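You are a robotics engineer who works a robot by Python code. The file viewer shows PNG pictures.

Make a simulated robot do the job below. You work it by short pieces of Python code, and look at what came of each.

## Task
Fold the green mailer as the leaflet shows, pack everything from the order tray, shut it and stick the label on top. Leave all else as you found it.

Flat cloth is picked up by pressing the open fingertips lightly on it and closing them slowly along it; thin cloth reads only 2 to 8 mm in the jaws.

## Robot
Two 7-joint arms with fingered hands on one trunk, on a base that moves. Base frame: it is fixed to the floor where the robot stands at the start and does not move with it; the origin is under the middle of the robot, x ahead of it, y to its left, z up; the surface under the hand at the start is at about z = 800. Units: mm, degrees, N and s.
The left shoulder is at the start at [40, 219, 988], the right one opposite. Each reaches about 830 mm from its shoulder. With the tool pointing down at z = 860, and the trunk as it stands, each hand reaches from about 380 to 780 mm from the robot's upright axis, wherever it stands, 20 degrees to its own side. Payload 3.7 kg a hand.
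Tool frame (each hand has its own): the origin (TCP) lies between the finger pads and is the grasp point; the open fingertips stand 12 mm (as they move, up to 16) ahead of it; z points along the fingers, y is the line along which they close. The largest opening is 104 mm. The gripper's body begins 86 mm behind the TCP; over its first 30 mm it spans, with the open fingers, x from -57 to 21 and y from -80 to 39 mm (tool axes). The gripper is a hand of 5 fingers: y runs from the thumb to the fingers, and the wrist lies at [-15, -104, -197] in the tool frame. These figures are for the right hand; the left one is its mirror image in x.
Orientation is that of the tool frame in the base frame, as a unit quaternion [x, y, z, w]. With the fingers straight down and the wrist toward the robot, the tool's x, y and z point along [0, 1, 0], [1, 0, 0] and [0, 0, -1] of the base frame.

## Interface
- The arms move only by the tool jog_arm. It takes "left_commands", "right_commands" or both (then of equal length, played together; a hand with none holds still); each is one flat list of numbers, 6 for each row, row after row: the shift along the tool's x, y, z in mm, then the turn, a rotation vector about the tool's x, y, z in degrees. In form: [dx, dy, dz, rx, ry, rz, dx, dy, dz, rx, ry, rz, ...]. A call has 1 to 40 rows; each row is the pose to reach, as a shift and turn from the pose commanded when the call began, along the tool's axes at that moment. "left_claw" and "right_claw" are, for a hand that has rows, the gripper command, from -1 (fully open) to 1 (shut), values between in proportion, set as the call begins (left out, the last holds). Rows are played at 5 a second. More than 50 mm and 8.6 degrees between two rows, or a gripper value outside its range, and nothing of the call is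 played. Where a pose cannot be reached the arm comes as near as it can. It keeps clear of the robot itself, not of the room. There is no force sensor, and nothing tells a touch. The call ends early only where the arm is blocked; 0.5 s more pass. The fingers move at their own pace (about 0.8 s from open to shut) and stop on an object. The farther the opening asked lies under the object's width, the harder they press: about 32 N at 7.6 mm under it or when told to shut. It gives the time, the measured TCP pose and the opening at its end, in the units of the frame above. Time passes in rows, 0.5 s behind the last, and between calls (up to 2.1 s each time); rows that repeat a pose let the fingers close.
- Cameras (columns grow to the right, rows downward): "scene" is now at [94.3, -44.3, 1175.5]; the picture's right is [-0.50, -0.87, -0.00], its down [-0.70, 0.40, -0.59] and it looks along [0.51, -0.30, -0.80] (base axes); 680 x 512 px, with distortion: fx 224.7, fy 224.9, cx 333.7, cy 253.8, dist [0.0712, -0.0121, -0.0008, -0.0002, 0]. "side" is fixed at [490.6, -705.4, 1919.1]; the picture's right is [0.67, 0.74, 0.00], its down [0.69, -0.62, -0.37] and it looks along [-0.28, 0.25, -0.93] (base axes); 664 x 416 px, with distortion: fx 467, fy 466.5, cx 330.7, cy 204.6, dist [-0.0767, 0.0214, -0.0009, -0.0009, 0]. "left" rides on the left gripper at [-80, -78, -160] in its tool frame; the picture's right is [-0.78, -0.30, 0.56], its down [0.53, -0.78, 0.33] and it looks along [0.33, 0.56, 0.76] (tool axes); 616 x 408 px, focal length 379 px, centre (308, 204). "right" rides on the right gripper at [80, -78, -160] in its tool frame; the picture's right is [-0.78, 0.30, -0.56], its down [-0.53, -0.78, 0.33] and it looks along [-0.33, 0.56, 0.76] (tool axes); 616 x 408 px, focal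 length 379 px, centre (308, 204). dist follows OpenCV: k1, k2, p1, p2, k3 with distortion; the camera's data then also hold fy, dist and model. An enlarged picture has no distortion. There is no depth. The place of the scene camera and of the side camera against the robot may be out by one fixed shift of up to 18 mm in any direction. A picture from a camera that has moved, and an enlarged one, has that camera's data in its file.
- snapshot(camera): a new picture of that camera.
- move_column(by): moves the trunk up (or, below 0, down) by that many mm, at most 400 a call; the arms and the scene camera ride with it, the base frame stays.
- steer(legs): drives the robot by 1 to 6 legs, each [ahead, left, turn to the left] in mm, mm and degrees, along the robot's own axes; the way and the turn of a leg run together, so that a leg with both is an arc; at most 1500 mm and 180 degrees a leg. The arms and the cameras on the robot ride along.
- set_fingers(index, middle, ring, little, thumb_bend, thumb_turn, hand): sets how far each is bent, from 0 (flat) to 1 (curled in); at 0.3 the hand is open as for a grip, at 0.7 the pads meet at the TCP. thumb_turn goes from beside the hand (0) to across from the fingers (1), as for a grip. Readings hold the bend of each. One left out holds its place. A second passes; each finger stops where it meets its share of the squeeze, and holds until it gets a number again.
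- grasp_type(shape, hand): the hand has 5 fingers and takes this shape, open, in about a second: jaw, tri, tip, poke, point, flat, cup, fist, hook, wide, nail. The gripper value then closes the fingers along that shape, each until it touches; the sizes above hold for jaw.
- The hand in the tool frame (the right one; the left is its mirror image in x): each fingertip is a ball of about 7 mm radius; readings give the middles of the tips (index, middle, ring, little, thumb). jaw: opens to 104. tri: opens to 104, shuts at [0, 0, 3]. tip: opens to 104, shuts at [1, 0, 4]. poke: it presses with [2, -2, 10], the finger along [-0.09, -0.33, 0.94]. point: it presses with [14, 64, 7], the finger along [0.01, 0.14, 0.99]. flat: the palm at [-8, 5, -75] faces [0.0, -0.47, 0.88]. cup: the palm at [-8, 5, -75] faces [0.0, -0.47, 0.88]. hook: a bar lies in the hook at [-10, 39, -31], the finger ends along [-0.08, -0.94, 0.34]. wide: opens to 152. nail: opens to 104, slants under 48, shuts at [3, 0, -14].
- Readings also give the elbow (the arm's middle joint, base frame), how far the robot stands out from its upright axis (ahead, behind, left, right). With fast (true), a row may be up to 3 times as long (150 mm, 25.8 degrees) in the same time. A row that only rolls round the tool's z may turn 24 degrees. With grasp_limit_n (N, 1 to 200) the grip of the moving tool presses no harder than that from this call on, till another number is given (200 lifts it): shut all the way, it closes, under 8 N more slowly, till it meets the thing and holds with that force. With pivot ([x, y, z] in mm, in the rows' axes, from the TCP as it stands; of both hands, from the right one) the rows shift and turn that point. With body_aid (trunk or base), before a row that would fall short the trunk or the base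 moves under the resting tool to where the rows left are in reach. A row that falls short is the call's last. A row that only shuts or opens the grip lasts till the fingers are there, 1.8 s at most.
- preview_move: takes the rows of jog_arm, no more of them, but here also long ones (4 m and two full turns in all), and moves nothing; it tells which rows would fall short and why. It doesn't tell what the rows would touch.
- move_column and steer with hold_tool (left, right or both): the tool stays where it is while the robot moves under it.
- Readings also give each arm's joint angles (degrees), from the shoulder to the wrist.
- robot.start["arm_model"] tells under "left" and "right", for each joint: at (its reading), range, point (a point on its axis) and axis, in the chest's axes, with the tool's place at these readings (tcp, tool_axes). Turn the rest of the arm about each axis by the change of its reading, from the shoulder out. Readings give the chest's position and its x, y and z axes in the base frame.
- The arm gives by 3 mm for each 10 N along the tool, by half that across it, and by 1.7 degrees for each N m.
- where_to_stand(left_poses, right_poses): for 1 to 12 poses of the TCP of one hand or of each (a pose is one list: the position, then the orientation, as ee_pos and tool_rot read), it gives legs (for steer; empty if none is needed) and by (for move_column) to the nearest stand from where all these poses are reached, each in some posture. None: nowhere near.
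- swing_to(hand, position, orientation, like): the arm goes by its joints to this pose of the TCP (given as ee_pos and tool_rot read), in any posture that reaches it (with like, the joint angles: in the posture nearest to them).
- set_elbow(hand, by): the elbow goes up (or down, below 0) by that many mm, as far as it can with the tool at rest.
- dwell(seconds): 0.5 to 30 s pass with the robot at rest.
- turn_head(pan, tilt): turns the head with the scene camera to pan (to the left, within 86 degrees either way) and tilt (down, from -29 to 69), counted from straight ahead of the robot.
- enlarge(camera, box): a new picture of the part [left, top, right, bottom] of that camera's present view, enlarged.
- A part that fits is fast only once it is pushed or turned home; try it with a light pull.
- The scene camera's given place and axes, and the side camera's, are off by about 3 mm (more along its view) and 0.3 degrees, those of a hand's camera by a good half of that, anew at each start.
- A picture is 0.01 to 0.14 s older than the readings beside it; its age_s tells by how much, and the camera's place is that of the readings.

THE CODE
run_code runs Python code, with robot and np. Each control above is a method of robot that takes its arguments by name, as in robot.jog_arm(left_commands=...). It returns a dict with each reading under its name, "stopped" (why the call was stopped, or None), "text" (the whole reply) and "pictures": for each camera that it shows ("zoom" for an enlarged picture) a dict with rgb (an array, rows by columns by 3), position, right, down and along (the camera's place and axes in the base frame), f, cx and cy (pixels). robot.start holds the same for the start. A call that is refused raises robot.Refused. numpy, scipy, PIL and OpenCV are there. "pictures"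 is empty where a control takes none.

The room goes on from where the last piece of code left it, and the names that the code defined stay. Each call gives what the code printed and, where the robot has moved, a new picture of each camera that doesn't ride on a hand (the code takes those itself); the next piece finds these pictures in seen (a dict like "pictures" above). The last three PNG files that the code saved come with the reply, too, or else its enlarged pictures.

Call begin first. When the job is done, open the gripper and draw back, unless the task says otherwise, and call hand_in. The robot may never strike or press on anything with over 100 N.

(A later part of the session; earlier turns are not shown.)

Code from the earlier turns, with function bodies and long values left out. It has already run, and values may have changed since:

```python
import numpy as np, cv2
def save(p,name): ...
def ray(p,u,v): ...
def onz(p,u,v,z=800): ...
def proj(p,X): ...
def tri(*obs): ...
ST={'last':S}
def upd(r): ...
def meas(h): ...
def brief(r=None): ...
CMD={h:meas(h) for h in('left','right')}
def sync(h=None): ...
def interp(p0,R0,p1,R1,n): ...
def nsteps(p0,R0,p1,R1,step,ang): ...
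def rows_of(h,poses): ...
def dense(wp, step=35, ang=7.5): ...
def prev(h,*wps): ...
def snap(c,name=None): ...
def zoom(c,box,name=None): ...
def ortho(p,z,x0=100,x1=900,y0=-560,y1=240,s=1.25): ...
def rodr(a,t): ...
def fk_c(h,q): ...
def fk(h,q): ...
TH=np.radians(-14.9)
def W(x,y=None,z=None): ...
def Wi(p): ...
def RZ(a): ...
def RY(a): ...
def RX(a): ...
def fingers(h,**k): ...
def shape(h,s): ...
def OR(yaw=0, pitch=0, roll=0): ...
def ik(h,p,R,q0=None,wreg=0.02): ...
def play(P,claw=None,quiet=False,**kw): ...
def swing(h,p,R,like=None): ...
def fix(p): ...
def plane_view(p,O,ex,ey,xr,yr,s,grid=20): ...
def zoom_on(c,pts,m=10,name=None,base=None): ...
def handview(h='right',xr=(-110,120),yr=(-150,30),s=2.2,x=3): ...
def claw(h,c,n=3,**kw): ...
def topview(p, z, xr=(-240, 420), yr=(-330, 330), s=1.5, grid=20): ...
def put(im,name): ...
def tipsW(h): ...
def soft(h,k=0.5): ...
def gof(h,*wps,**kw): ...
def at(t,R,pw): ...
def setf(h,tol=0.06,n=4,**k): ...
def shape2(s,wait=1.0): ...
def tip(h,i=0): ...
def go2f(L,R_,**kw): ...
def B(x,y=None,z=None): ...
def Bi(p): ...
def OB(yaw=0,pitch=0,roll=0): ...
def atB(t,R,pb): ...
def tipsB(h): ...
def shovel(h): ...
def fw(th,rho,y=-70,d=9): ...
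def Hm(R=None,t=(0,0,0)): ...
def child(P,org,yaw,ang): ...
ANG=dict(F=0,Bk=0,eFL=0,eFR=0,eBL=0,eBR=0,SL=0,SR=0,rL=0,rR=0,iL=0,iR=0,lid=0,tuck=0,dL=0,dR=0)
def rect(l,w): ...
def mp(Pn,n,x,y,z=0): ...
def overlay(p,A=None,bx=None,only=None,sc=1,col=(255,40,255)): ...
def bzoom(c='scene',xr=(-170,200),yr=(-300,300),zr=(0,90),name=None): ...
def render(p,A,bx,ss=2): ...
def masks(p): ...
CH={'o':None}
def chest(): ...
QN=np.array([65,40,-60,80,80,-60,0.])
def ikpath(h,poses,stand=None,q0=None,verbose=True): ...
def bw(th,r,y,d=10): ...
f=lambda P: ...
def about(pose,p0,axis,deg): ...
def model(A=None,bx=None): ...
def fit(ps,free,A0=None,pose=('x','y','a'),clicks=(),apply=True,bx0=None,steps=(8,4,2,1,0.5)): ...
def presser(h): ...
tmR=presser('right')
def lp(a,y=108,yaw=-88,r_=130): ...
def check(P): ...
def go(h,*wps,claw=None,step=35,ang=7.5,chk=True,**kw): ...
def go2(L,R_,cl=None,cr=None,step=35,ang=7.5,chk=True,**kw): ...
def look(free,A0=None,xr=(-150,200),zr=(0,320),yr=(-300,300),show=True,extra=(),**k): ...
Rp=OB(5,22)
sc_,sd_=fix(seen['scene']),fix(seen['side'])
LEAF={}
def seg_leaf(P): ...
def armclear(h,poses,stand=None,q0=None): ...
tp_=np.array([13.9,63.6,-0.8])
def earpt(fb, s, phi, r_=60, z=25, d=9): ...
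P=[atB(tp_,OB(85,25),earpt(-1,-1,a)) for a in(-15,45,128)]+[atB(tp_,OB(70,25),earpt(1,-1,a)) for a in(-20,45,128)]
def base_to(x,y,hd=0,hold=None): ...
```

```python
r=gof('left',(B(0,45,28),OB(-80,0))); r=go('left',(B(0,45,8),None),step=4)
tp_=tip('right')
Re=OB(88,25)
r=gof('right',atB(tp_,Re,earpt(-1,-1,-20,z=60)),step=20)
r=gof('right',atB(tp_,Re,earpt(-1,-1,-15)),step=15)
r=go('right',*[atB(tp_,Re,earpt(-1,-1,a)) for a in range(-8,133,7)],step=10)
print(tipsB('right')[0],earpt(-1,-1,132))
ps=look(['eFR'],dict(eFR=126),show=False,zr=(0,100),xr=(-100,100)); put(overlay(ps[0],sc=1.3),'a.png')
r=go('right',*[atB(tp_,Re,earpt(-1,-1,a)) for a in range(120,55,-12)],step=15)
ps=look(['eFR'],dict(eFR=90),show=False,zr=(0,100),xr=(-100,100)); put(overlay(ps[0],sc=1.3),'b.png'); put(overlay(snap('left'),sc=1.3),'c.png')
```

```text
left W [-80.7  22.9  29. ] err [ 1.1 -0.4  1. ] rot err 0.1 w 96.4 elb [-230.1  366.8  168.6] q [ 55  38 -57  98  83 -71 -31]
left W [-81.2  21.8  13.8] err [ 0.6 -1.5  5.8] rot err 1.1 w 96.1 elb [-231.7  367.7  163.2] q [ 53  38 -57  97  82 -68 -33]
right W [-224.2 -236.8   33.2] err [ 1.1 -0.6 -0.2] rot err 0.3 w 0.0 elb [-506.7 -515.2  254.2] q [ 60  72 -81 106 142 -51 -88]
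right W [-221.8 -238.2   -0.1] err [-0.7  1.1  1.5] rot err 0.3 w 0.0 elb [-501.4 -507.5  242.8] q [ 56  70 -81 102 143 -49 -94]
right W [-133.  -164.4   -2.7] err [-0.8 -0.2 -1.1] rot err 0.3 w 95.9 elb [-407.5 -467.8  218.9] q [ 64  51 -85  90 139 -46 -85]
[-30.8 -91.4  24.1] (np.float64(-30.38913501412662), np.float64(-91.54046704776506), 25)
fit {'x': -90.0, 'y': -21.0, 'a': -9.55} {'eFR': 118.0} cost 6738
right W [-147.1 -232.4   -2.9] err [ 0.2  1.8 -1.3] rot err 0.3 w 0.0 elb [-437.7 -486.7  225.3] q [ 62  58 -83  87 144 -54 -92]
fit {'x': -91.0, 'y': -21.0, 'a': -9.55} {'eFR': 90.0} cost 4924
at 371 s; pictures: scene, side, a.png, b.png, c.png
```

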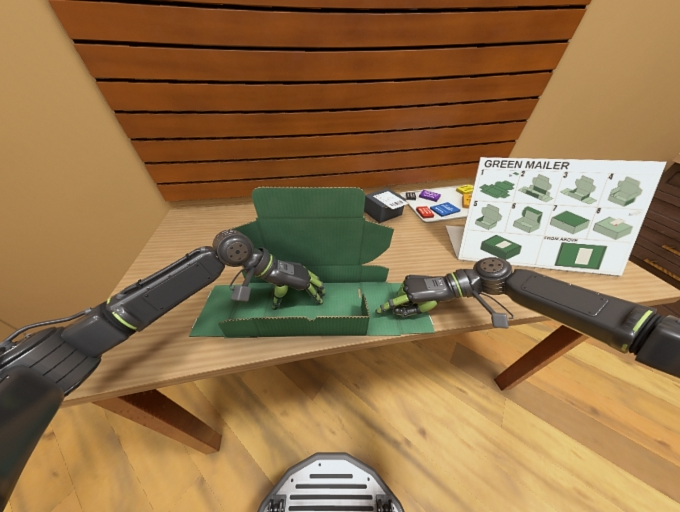

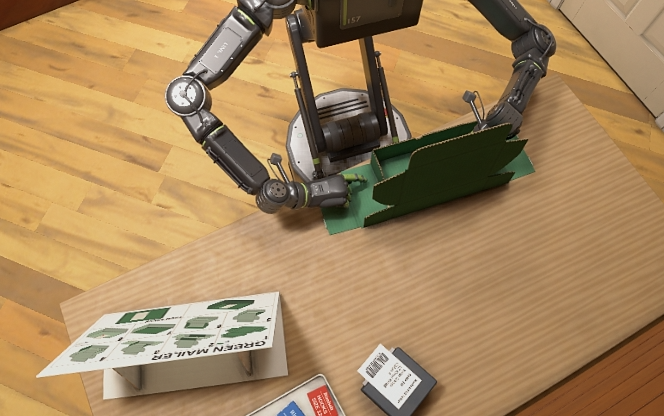

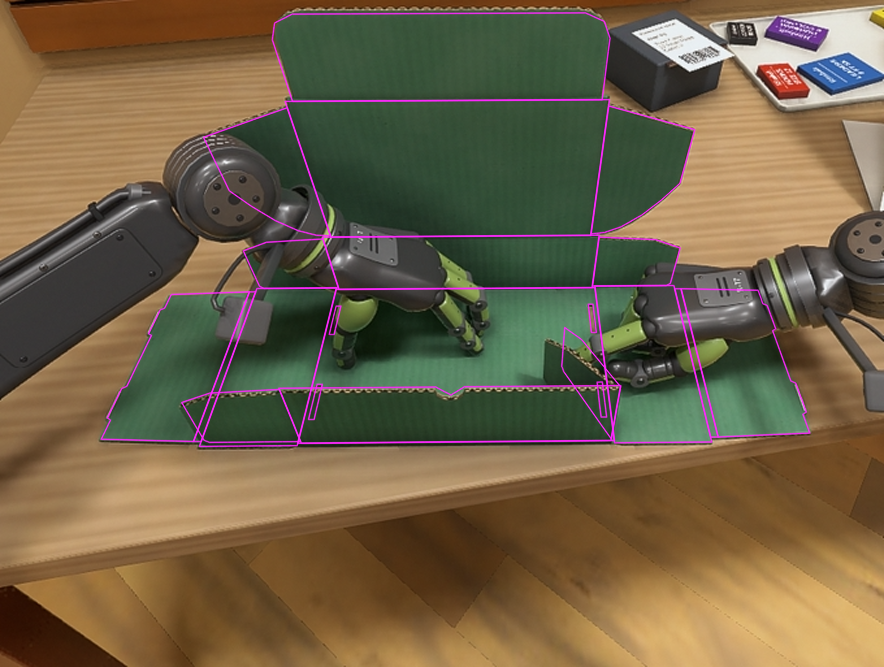

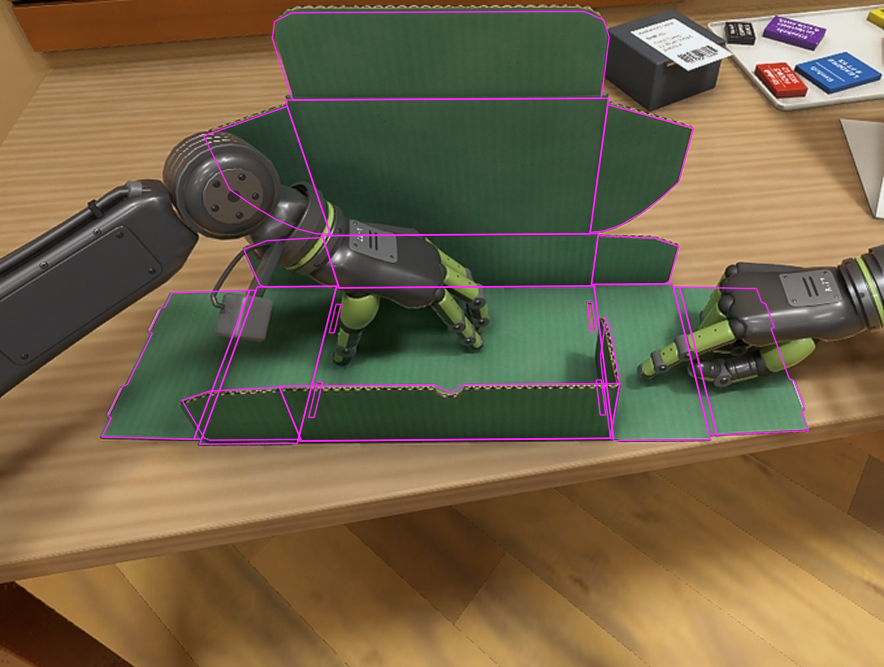

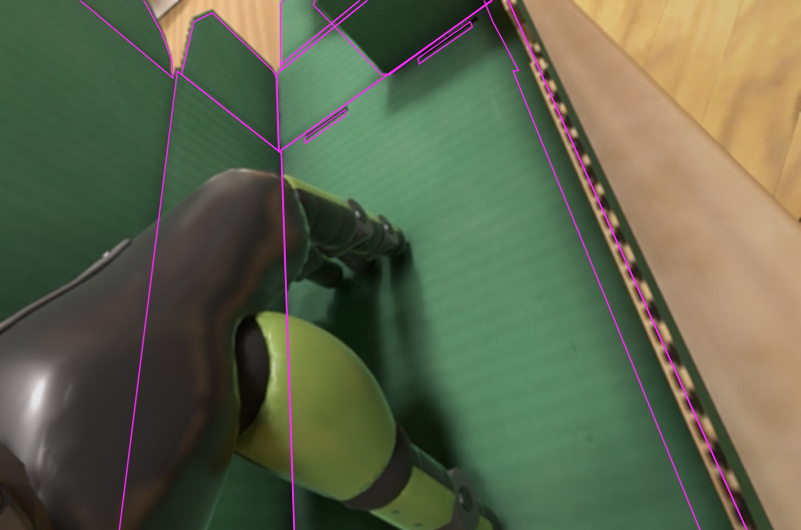

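```python
soft('right')
Re=OB(72,25)
P=[atB(tp_,Re,(-10,-230,28)),atB(tp_,Re,(115,-230,28)),atB(tp_,Re,(112,-185,25))]
armclear('right',P)
r=gof('right',*P,step=25)
r=go('right',*[atB(tp_,Re,earpt(1,-1,a)) for a in list(range(-10,130,7))+[131]],step=10)
print(tipsB('right')[0],earpt(1,-1,131))
put(overlay(bzoom(zr=(0,100),xr=(-100,100),yr=(-300,50)),dict(eBR=131),sc=1.3),'a.png')
r=go('right',*[atB(tp_,Re,earpt(1,-1,a)) for a in range(120,70,-12)],atB(tp_,Re,(20,-200,30)),step=15)
ANG['eBR']=90
ps=look([],show=False,zr=(0,100),xr=(-100,100)); put(overlay(ps[0],sc=1.3),'b.png'); put(overlay(snap('left'),sc=1.3),'c.png')
```

```text
[ 59  69 -81  90 149 -46 -92] e 0 elb [-492. -506.  243.] wr [-221. -468.  136.] leaf 230
[ 67  45 -81  51 149 -62 -94] e 0 elb [-376. -449.  220.] wr [ -98. -488.  136.] leaf 127
[ 67  45 -83  59 147 -54 -90] e 0 elb [-374. -447.  218.] wr [ -93. -444.  133.] leaf 151
right W [ -23.6 -277.2   -2.5] err [ 0.7  1.7 -0.9] rot err 0.3 w 0.0 elb [-378.4 -446.6  199.5] q [ 62  44 -72  60 138 -56 -86]
right W [ -91.3 -174.8   -0.1] err [-1.3 -0.8  1.5] rot err 0.4 w 0.0 elb [-411.7 -465.1  205.7] q [ 60  52 -80  92 129 -33 -70]
[ 29.4 -93.4  27.2] (np.float64(29.812893925719113), np.float64(-92.42884448257452), 25)
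right W [-118.5 -280.9    3.2] err [-0.9 -2.5 -0.2] rot err 0.3 w 96.1 elb [-465.5 -497.   218.6] q [ 54  62 -72  87 140 -47 -84]
fit {'x': -91.0, 'y': -21.5, 'a': -9.55} {} cost 9484
at 382 s; pictures: scene, side, a.png, b.png, c.png
```

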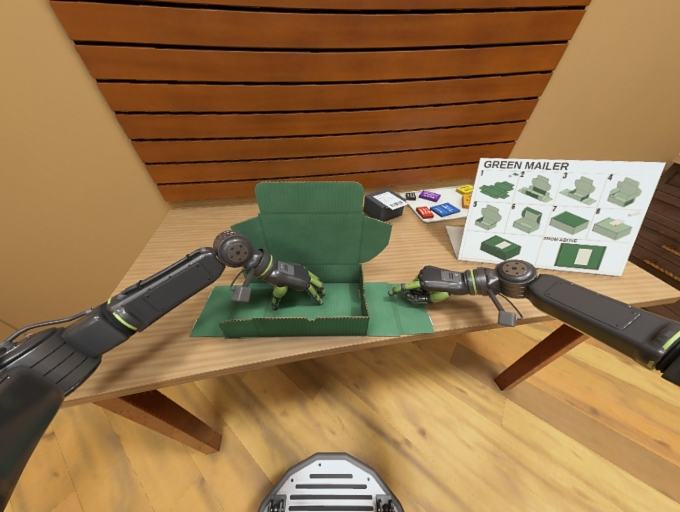

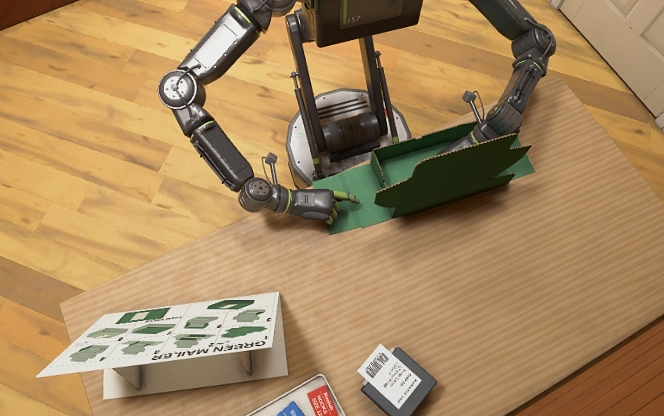

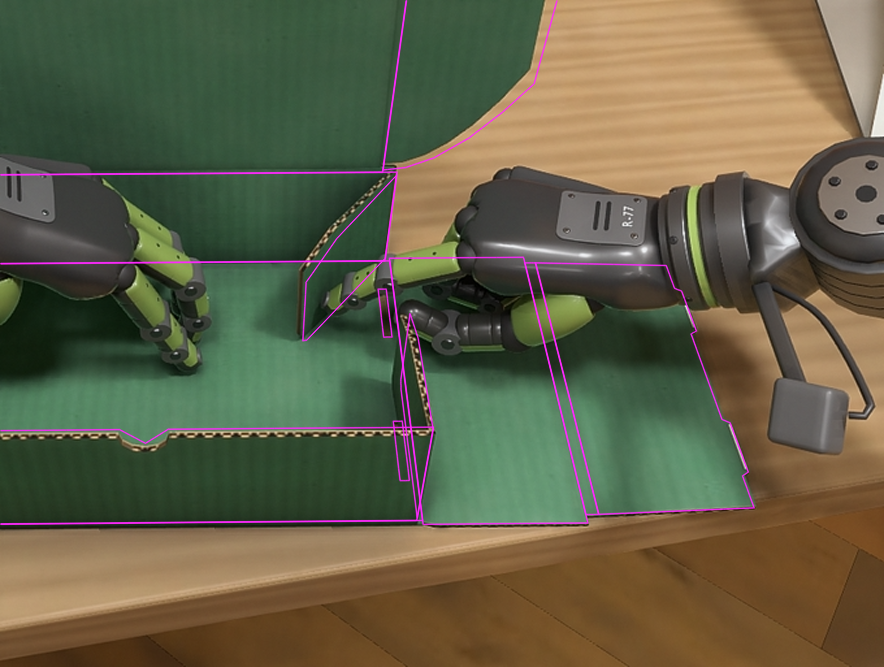

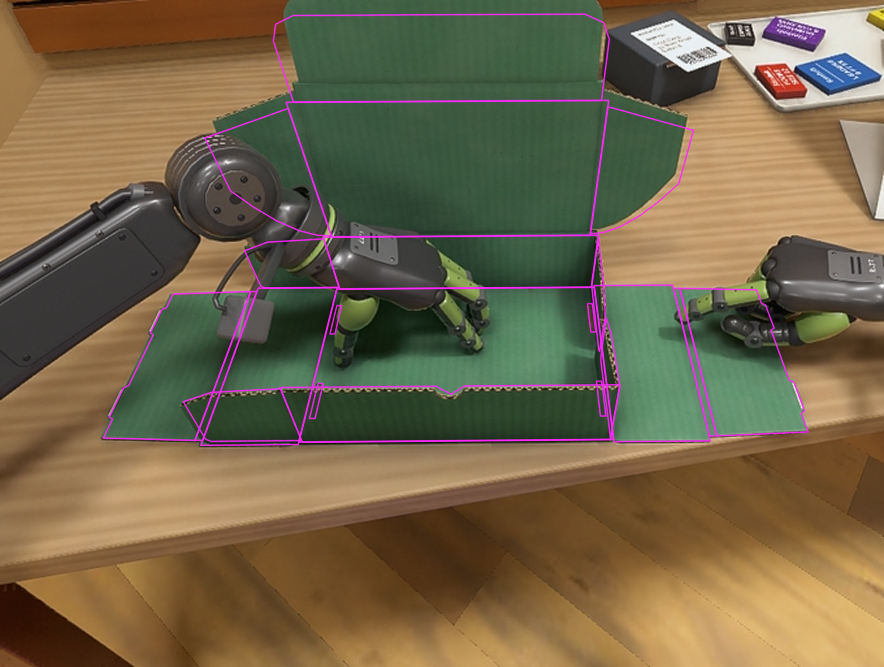

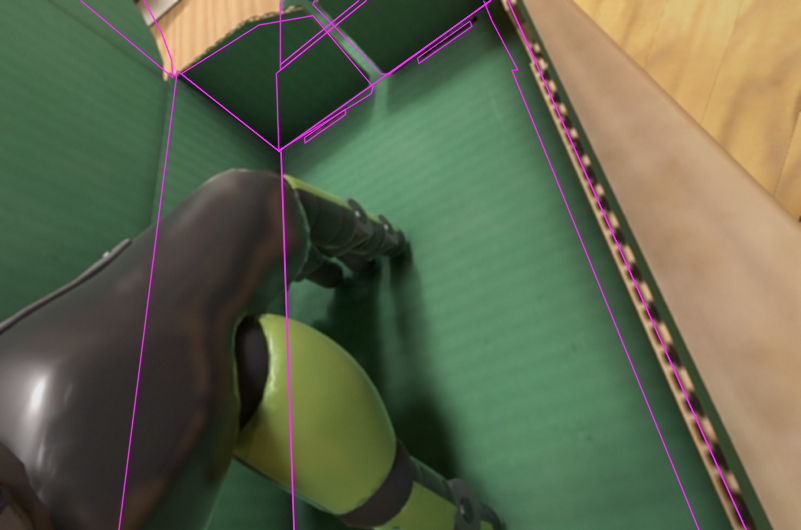

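```python
ANG.update(Bk=90.5,F=90)
soft('right')
r=gof('right',atB(tp_,Re,(0,-230,60)),(B(-20,-260,130),OB(80,0)))
shape('right','jaw')
r=go('left',(CMD['left'][0]+np.array([0,0,20.]),None),step=6); soft('left')
r=gof('left',(B(-5,45,115),None),(B(-30,280,120),OB(-85,10)))
shape('left','point')
r=gof('right',(B(-5,-45,115),OB(80,0)),claw=-1)
r=gof('right',(B(0,-40,28),None),step=20); r=go('right',(B(0,-40,8),None),step=4)
tpl=tip('left'); print(tpl,tipsB('right'))
Re=OB(-88,25)
r=gof('left',atB(tpl,Re,earpt(-1,1,-20,z=100)))
r=gof('left',atB(tpl,Re,earpt(-1,1,-15)),step=15)
ps=look([],zr=(0,100),xr=(-100,100))
```

```text
right W [-153.1 -274.   134.1] err [0.8 0.6 4.1] rot err 0.2 w 96.1 elb [-439.3 -502.6  291.8] q [ 83  62 -77 101 113 -70 -44]
left W [-80.2  22.6  28.5] err [ 1.6 -0.7  0.5] rot err 0.2 w 97.0 elb [-230.3  366.5  170.2] q [ 55  38 -56  98  83 -71 -31]
left W [-75.4 258.9 119.1] err [-1.3 -0.7 -0.9] rot err 0.3 w 97.0 elb [-319.8  493.4  234.6] q [ 48  67 -36  90 118 -86 -67]
right W [-105.1  -65.6  113.3] err [-1.7 -0.6 -1.7] rot err 0.3 w 101.6 elb [-309.8 -401.6  297.3] q [ 87  32 -85  99  98 -58 -16]
right W [-98.6 -60.   27.7] err [-1.   1.  -0.3] rot err 0.1 w 101.6 elb [-308.1 -392.2  250.5] q [ 78  30 -88  95  91 -51 -20]
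right W [-96.2 -60.5  13.3] err [1.4 0.5 5.3] rot err 1.2 w 100.5 elb [-307.3 -391.1  242.6] q [ 76  30 -89  94  91 -48 -22]
[-14.2  62.2   0. ] [[  5.7  18.8  10.7]
 [ 21.3  15.9  10.6]
 [ 38.7  14.1  14.9]
 [ 51.6   6.   31.7]
 [ -9.3 -97.6  10.2]]
left W [-148.3  228.6   73.3] err [ 0.1  2.  -0.4] rot err 0.4 w 96.0 elb [-379.5  520.5  244.2] q [ 23  77 -32 102 139 -69 -85]
left W [-142.   227.5   -1. ] err [ 1.3 -0.6  0.3] rot err 0.3 w 96.0 elb [-370.   504.3  202.4] q [ 20  69 -35  93 133 -69 -92]
fit {'x': -90.5, 'y': -21.5, 'a': -9.8} {} cost 6149
at 401 s; pictures: scene, side, a.png, b.png
```

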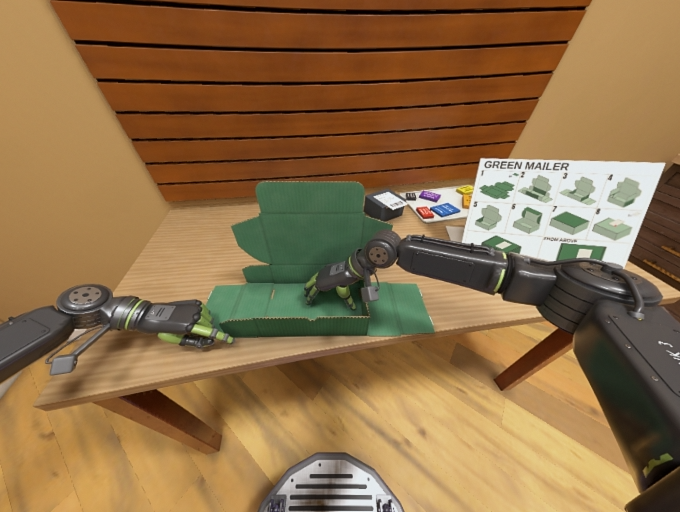

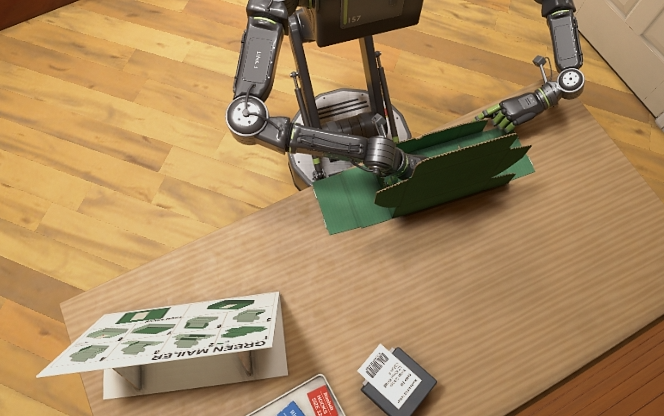

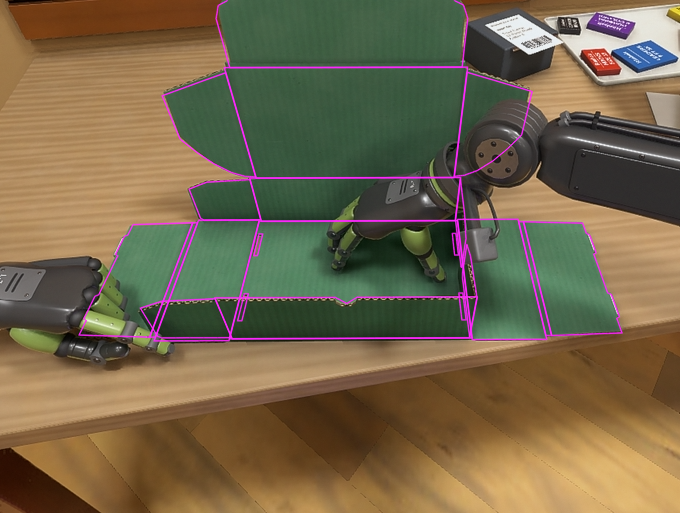

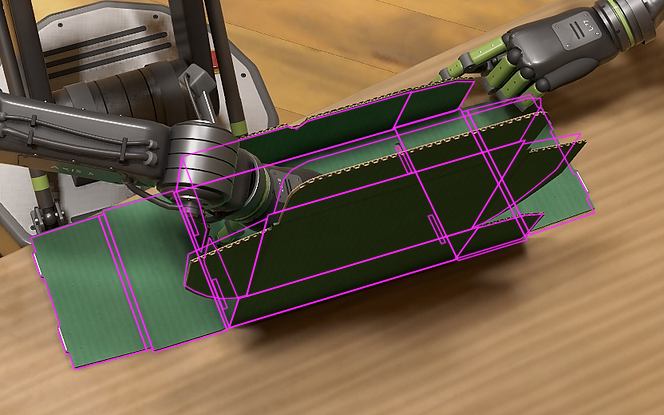

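```python
r=go('left',*[atB(tpl,Re,earpt(-1,1,a)) for a in list(range(-8,127,7))+[131]],step=10)
print(tipsB('left')[0],earpt(-1,1,131))
r=go('left',*[atB(tpl,Re,earpt(-1,1,a)) for a in range(120,55,-12)],step=15); soft('left')
ANG['eFL']=90
ps=look([],show=False,zr=(0,100),xr=(-100,100)); put(overlay(ps[0],sc=1.3),'a.png')
Re=OB(-72,25)
r=gof('left',atB(tpl,Re,(-10,230,28)),atB(tpl,Re,(115,230,28)),atB(tpl,Re,(112,185,25)),step=25)
r=go('left',*[atB(tpl,Re,earpt(1,1,a)) for a in list(range(-10,127,7))+[130]],step=10)
print(tipsB('left')[0],earpt(1,1,130))
r=go('left',*[atB(tpl,Re,earpt(1,1,a)) for a in range(120,70,-12)],atB(tpl,Re,(20,200,30)),step=15)
ANG['eBL']=90
ps=look([],show=False,zr=(0,100),xr=(-100,100)); put(overlay(ps[0],sc=1.3),'b.png'); put(overlay(snap('right'),sc=1.3),'c.png')
```

```text
left W [-81.8 128.6  -0.7] err [ 0.8 -0.1  0.6] rot err 0.3 w 0.1 elb [-304.   439.2  150.7] q [ 36  51 -42  86 120 -69 -79]
[-27.5  92.5  25.8] (np.float64(-29.812893925719113), np.float64(92.42884448257452), 25)
left W [-73.3 199.   -0.3] err [1.  0.4 1. ] rot err 0.3 w 95.9 elb [-316.1  459.4  165.7] q [ 35  56 -39  79 125 -76 -88]
fit {'x': -91.0, 'y': -20.5, 'a': -9.8} {} cost 6250
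left W [ 55.5 198.2  -0.7] err [-1.4 -2.3  0.6] rot err 0.1 w 95.9 elb [-247.8  396.   168.8] q [ 51  43 -43  50 120 -74 -87]
left W [-40.3 123.7  -0.1] err [ 0.  -0.6  1.2] rot err 0.3 w 0.0 elb [-307.2  446.9  154.2] q [ 36  53 -43  88 117 -54 -70]
[29.2 93.  25.5] (np.float64(29.25224492568247), np.float64(93.32714340687843), 25)
left W [-31.  233.9   3.5] err [ 0.3  2.9 -0.2] rot err 0.3 w 95.8 elb [-328.5  472.6  173.5] q [ 32  60 -36  78 127 -66 -83]
fit {'x': -91.0, 'y': -20.5, 'a': -9.8} {} cost 5869
at 421 s; pictures: scene, side, a.png, b.png, c.png
```

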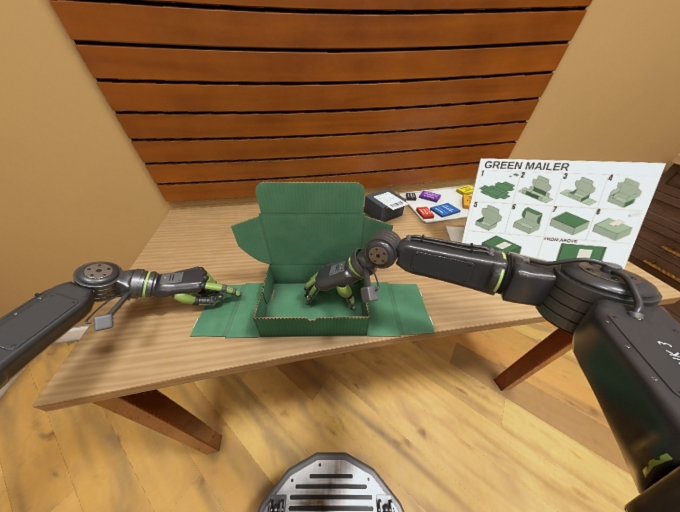

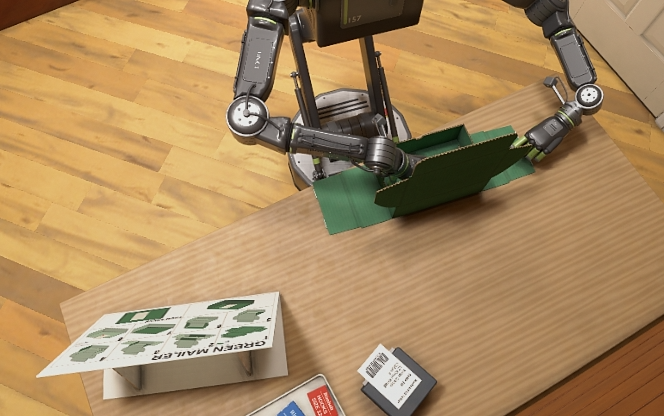

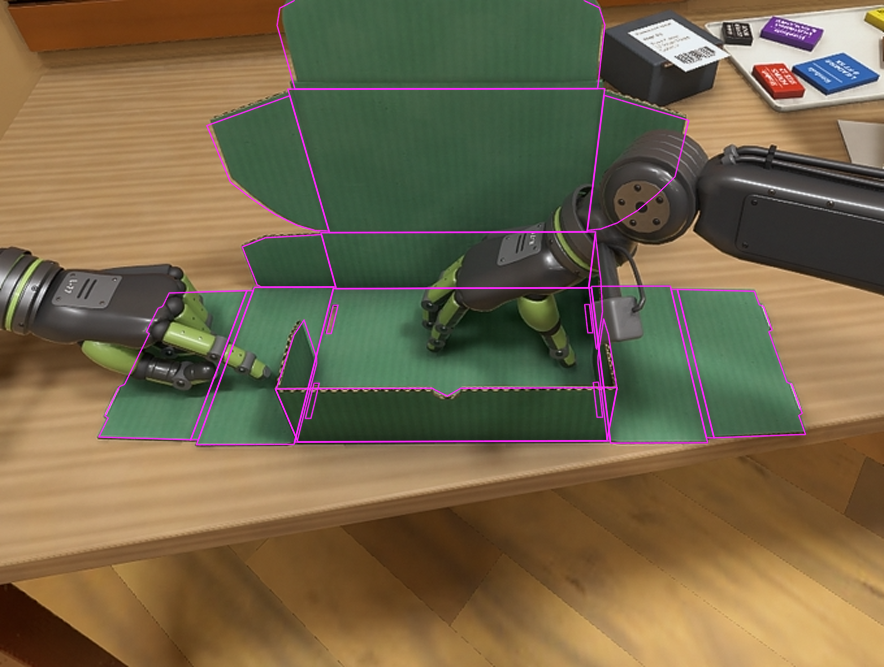

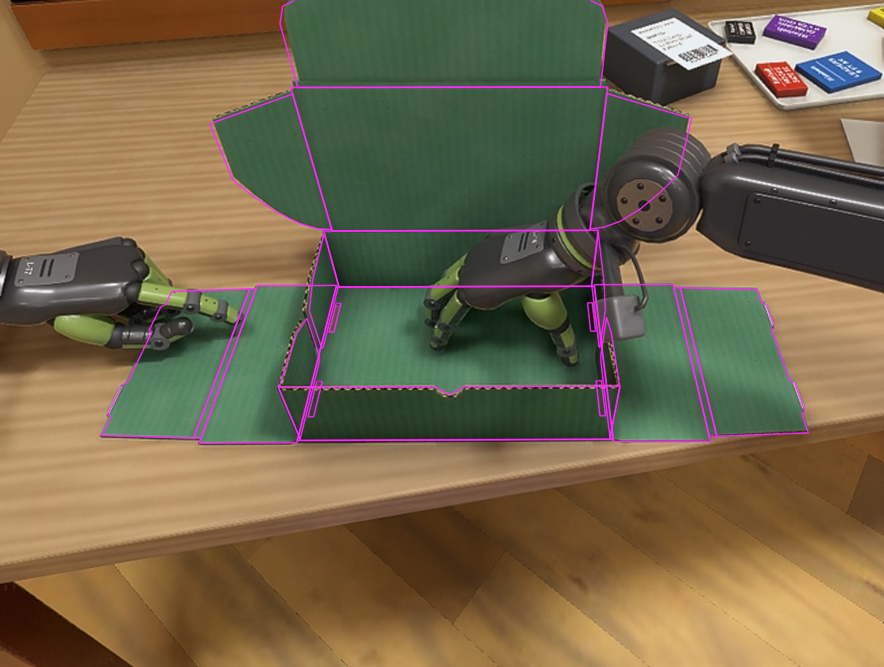

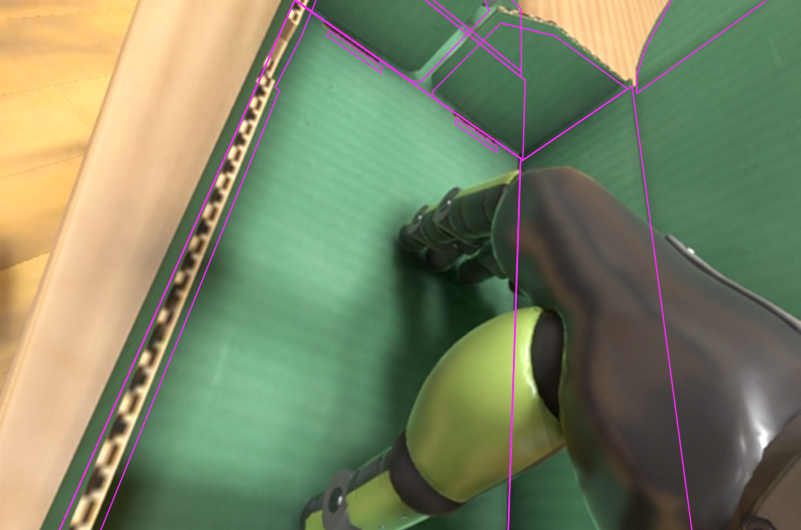

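```python
ANG.update(eFL=87,eBL=86)
soft('left')
ps=look(['Bk','lid','dL','dR','tuck'],show=False)
Re=OB(-50,25)
r=gof('left',atB(tpl,OB(-60,25),(0,215,100)),atB(tpl,Re,(45,160,195)))
r=go('left',atB(tpl,Re,(100,160,195)),atB(tpl,Re,(140,160,185)),step=12)
ps=look(['Bk','lid','dL'],dict(Bk=76,lid=-8,dL=-5),show=False,xr=(-100,250)); put(overlay(ps[1]),'c.png')
r=go('left',atB(tpl,Re,(100,160,195)),atB(tpl,Re,(40,165,195)),step=12)
r=gof('left',atB(tpl,OB(-70,25),(20,290,130)))
ps=look(['Bk','lid','dL','dR','tuck'],dict(Bk=88,lid=0,dL=0))
```

```text
fit {'x': -90.5, 'y': -20.5, 'a': -9.8} {'Bk': 90.5, 'lid': 3.0, 'dL': -1.5, 'dR': -44.0, 'tuck': -10.0} cost 3099
left W [-33.5 183.  167.8] err [ 1.5 -2.3 -0.9] rot err 0.4 w 95.8 elb [-343.9  509.8  247.9] q [ 44  74 -37 109 108 -45 -30]
left W [ 56.9 169.4 158.5] err [-1.7  0.2 -0.2] rot err 0.3 w 95.8 elb [-274.8  451.9  212. ] q [ 55  56 -40  88 102 -54 -36]
fit {'x': -90.5, 'y': -20.5, 'a': -9.8} {'Bk': 74.0, 'lid': -3.0, 'dL': -7.0} cost 4294
left W [-39.8 192.5 168.4] err [-0.8  1.4 -0.3] rot err 0.4 w 95.8 elb [-353.1  515.7  252.6] q [ 42  76 -35 111 109 -44 -30]
left W [-19.3 319.3 105.9] err [-1.9 -0.6  2.2] rot err 0.3 w 95.8 elb [-328.3  495.6  221.7] q [ 42  68 -32  71 131 -81 -79]
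fit {'x': -91.0, 'y': -20.0, 'a': -9.8} {'Bk': 80.0, 'lid': -2.5, 'dL': -4.0, 'dR': -12.0, 'tuck': -14.0} cost 3350
at 434 s; pictures: scene, side, c.png, a.png, b.png
```

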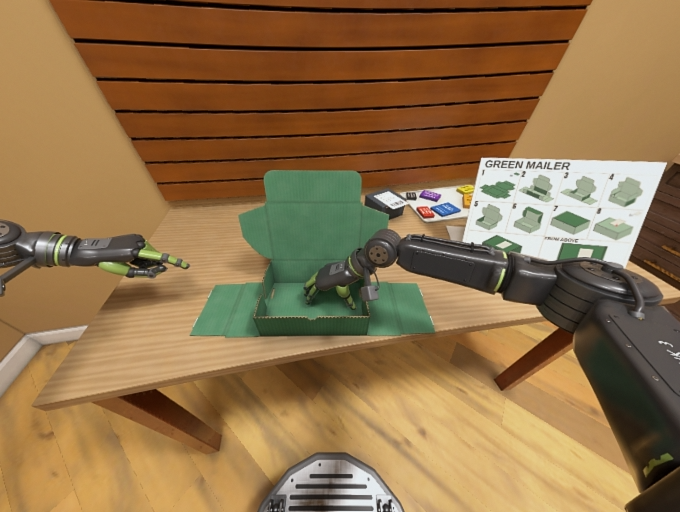

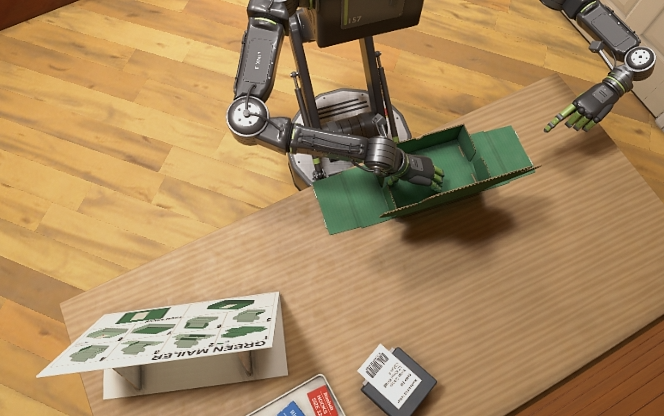

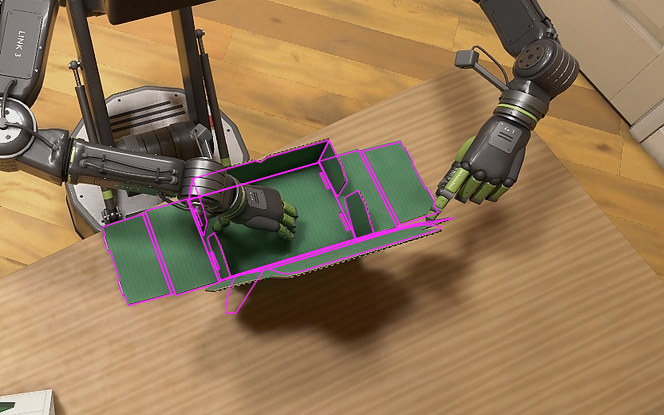

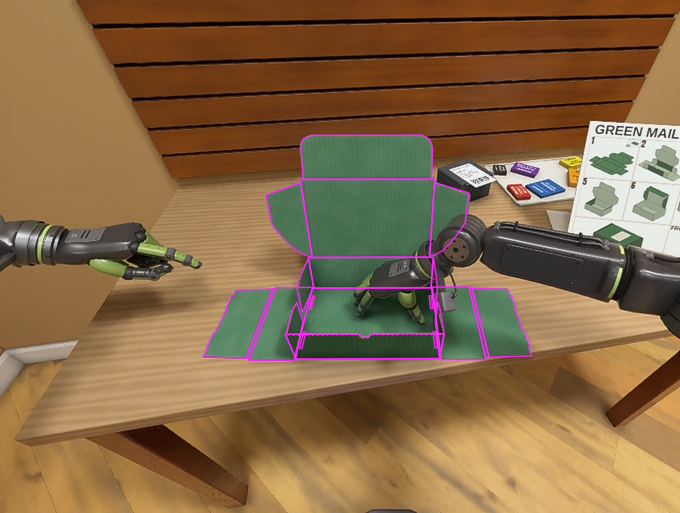

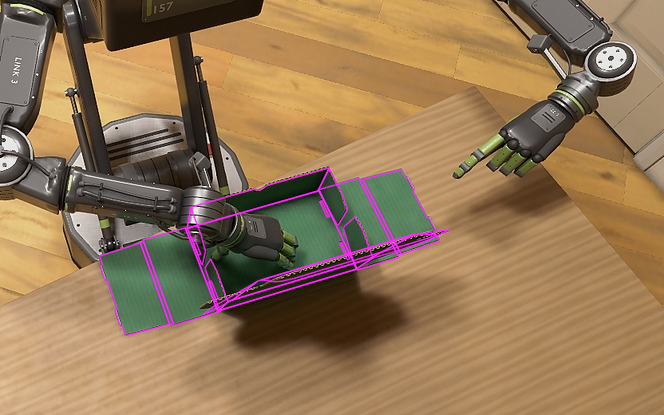

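```python
ANG.update(dR=0,tuck=0)
Re=OB(-75,35)
P=[atB(tpl,Re,(60,230,50)),atB(tpl,Re,(112,190,48)),atB(tpl,Re,(115,112,48))]
r=gof('left',*P,step=20)
r=go('left',atB(tpl,Re,(91,112,48)),step=4); print(tipsB('left')[0])
ps=look(['Bk','lid'],dict(Bk=90),show=False)
r=gof('left',atB(tpl,Re,(112,112,48)),atB(tpl,Re,(110,200,48)),atB(tpl,Re,(20,300,70)),step=20)
ps=look(['Bk','lid'],extra=['right'])
```

```text
left W [ 53.4 123.5  10.4] err [ 2.5  0.7 -1.9] rot err 0.3 w 95.8 elb [-242.6  364.4  148.3] q [ 48  36 -38  51 122 -73 -88]
left W [ 27.1 129.1  10.9] err [-0.1  2.2 -1.4] rot err 0.4 w 95.8 elb [-263.2  387.5  136.8] q [ 43  40 -36  61 122 -70 -85]
[ 91.1 114.1  46.5]
fit {'x': -90.5, 'y': -20.0, 'a': -9.8} {'Bk': 93.0, 'lid': -2.5} cost 3294
left W [-12.1 326.5  36.8] err [-1.8  2.2  2.5] rot err 0.4 w 95.8 elb [-301.   457.9  179.6] q [ 40  56 -30  48 132 -92 -97]
fit {'x': -91.0, 'y': -20.5, 'a': -9.8} {'Bk': 93.0, 'lid': -2.5} cost 3235
at 445 s; pictures: scene, side, a.png, b.png, c.png
```

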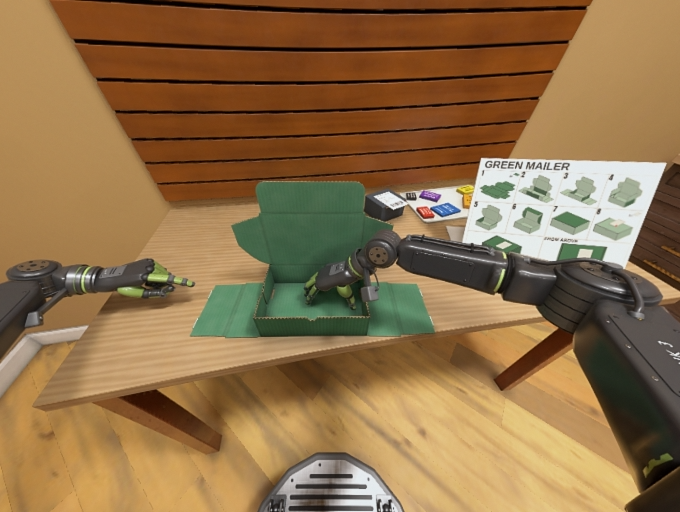

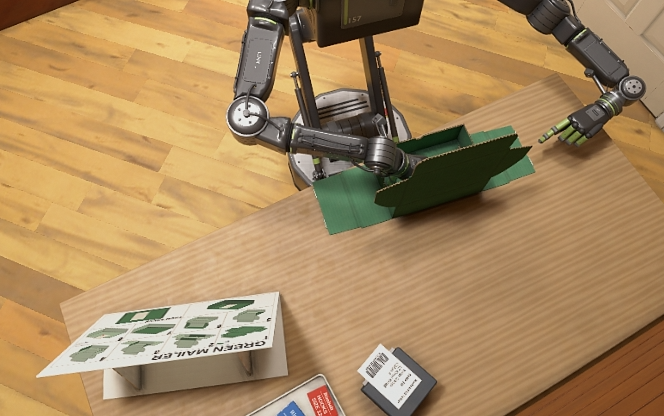

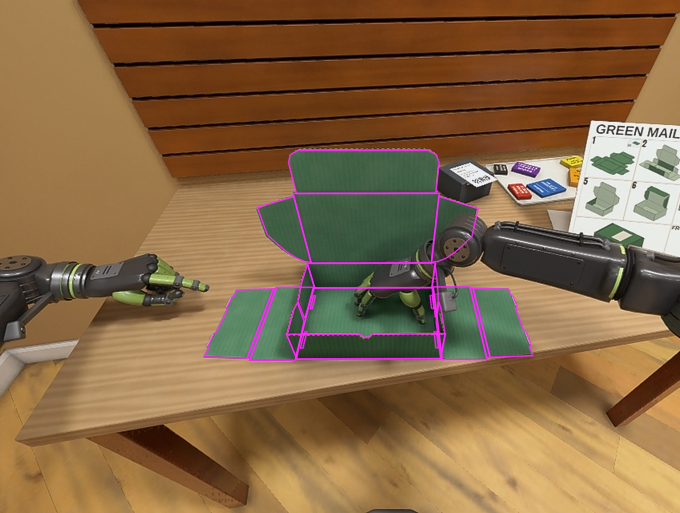

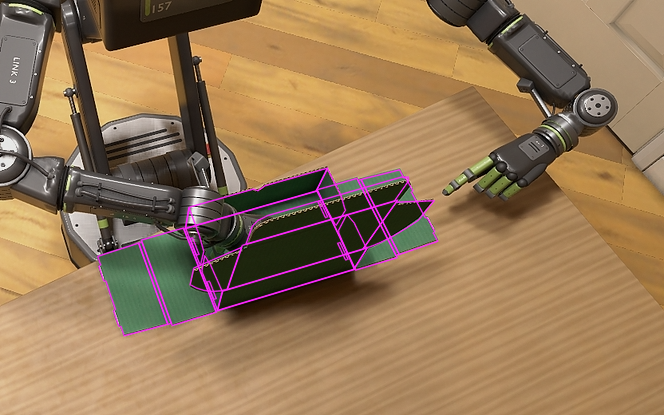

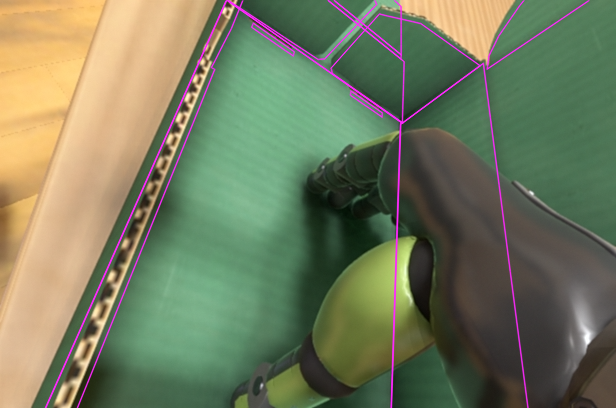

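```python
Re=OB(-50,25)
r=gof('left',atB(tpl,OB(-60,25),(10,230,130)),atB(tpl,Re,(50,158,195)))
r=go('left',atB(tpl,Re,(92,158,195)),step=4); print(tipsB('left')[0])
r=go('left',atB(tpl,Re,(45,160,195)),step=12)
r=gof('left',atB(tpl,OB(-70,25),(10,300,130)))
ps=look(['Bk','lid','dL'],dict(Bk=88))
Pn=model(); print([Bi(mp(Pn,'dL',68,-69)),Bi(mp(Pn,'lid',80,117)),Bi(mp(Pn,'lid',0,117))])
```

```text
left W [-29.9 182.2 168.5] err [ 1.1 -0.3 -0.2] rot err 0.2 w 95.8 elb [-344.3  509.6  243.9] q [ 42  72 -34 109 107 -46 -30]
left W [  8.8 173.9 168.4] err [-1.7 -1.5 -0.3] rot err 0.4 w 95.8 elb [-309.3  482.1  222.2] q [ 48  64 -36 100 104 -51 -31]
[ 91.6 155.7 194.9]
left W [-38.3 186.2 168.3] err [-2.8  0.9 -0.4] rot err 0.2 w 95.8 elb [-351.   515.   251.1] q [ 41  75 -34 110 109 -44 -31]
left W [-28.4 332.3 101.6] err [-2.3  0.9 -2.1] rot err 0.4 w 95.8 elb [-339.9  499.8  218.8] q [ 36  68 -27  71 131 -82 -80]
fit {'x': -90.0, 'y': -20.5, 'a': -9.68} {'Bk': 88.0, 'lid': -5.0, 'dL': -3.0} cost 3550
[array([ 95.7, 185.2, 148. ]), array([ 93.5, 117. , 159.4]), array([ 83.7, 117. ,  80. ])]
at 455 s; pictures: scene, side, a.png, b.png
```

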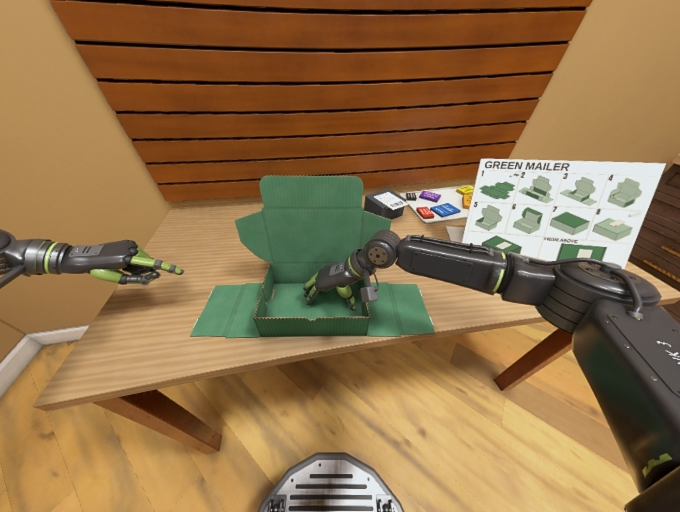

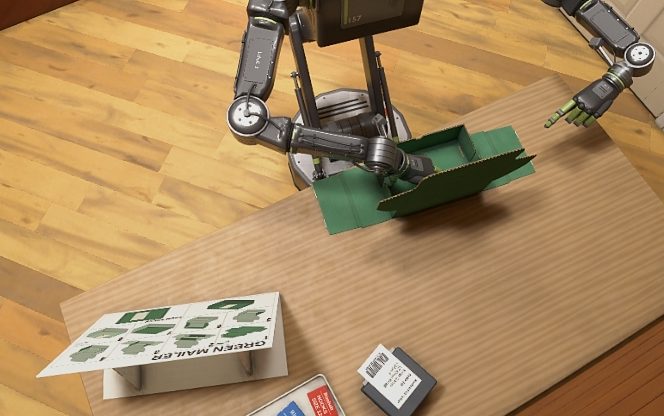

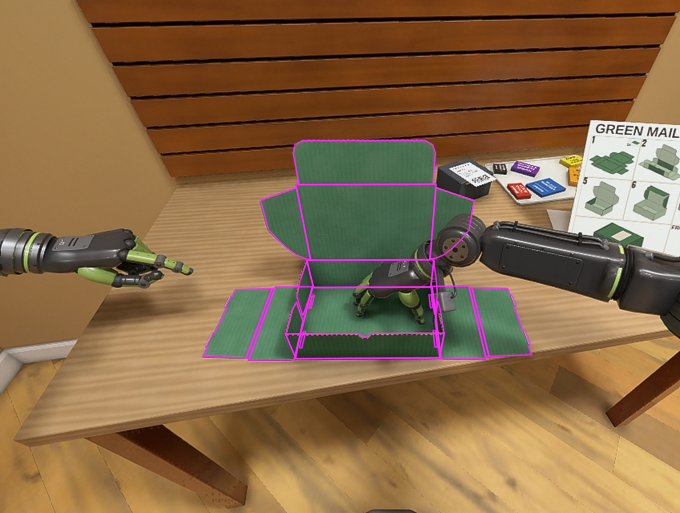

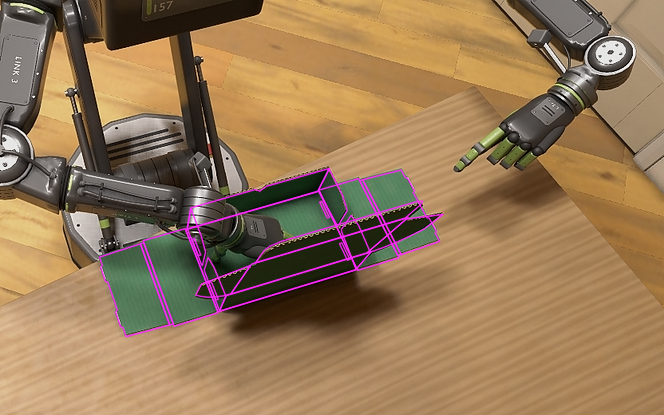

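```python
shape('left','flat')
r=go('right',(CMD['right'][0]+np.array([0,0,20.]),None),step=6); soft('right')
r=gof('right',(B(-5,-40,120),None),step=25)
base_to(-600,50,-10,hold='both')
r=gof('right',(B(-60,10,125),OB(30,0)),(B(-81,55,120),OB(8,0)),claw=0.2)
tf=tip('left'); print(ST['last']['left_fingertips'])
RLf=OB(-88,22)
r=gof('left',atB(tf,RLf,(-55,335,60)))
ps=look([],extra=['right'])
```

```text
right W [-97.2 -62.4  27. ] err [ 0.4 -1.5 -1. ] rot err 0.2 w 95.0 elb [-305.9 -393.3  249.6] q [ 78  30 -89  94  91 -51 -21]
right W [-102.2  -58.8  119.8] err [-0.6  0.3 -0.2] rot err 0.1 w 95.0 elb [-302.3 -394.8  298.1] q [ 86  31 -84  98  97 -59 -16]
base W [-599.1   49.8] -10.2 None []
right W [-163.2   49.6  119. ] err [-2.6  2.3 -1. ] rot err 0.2 w 40.8 elb [-292.1 -258.5  323.8] q [ 92   9 -91 109  54 -90  92]
[[-11.7, 96.1, -24.9], [10.7, 106.3, -18.9], [32.8, 97.9, -24.7], [55.0, 76.1, -36.2], [-39.5, 56.7, -46.8]]
left W [-65.6 396.7   1.7] err [0.1 0.2 0.8] rot err 0.4 w 0.2 elb [-298.   459.1  200.6] q [  54   50  -36   30  112 -107 -111]
fit {'x': -91.0, 'y': -19.5, 'a': -9.93} {} cost 3019
at 467 s; pictures: scene, side, a.png, b.png, c.png
```

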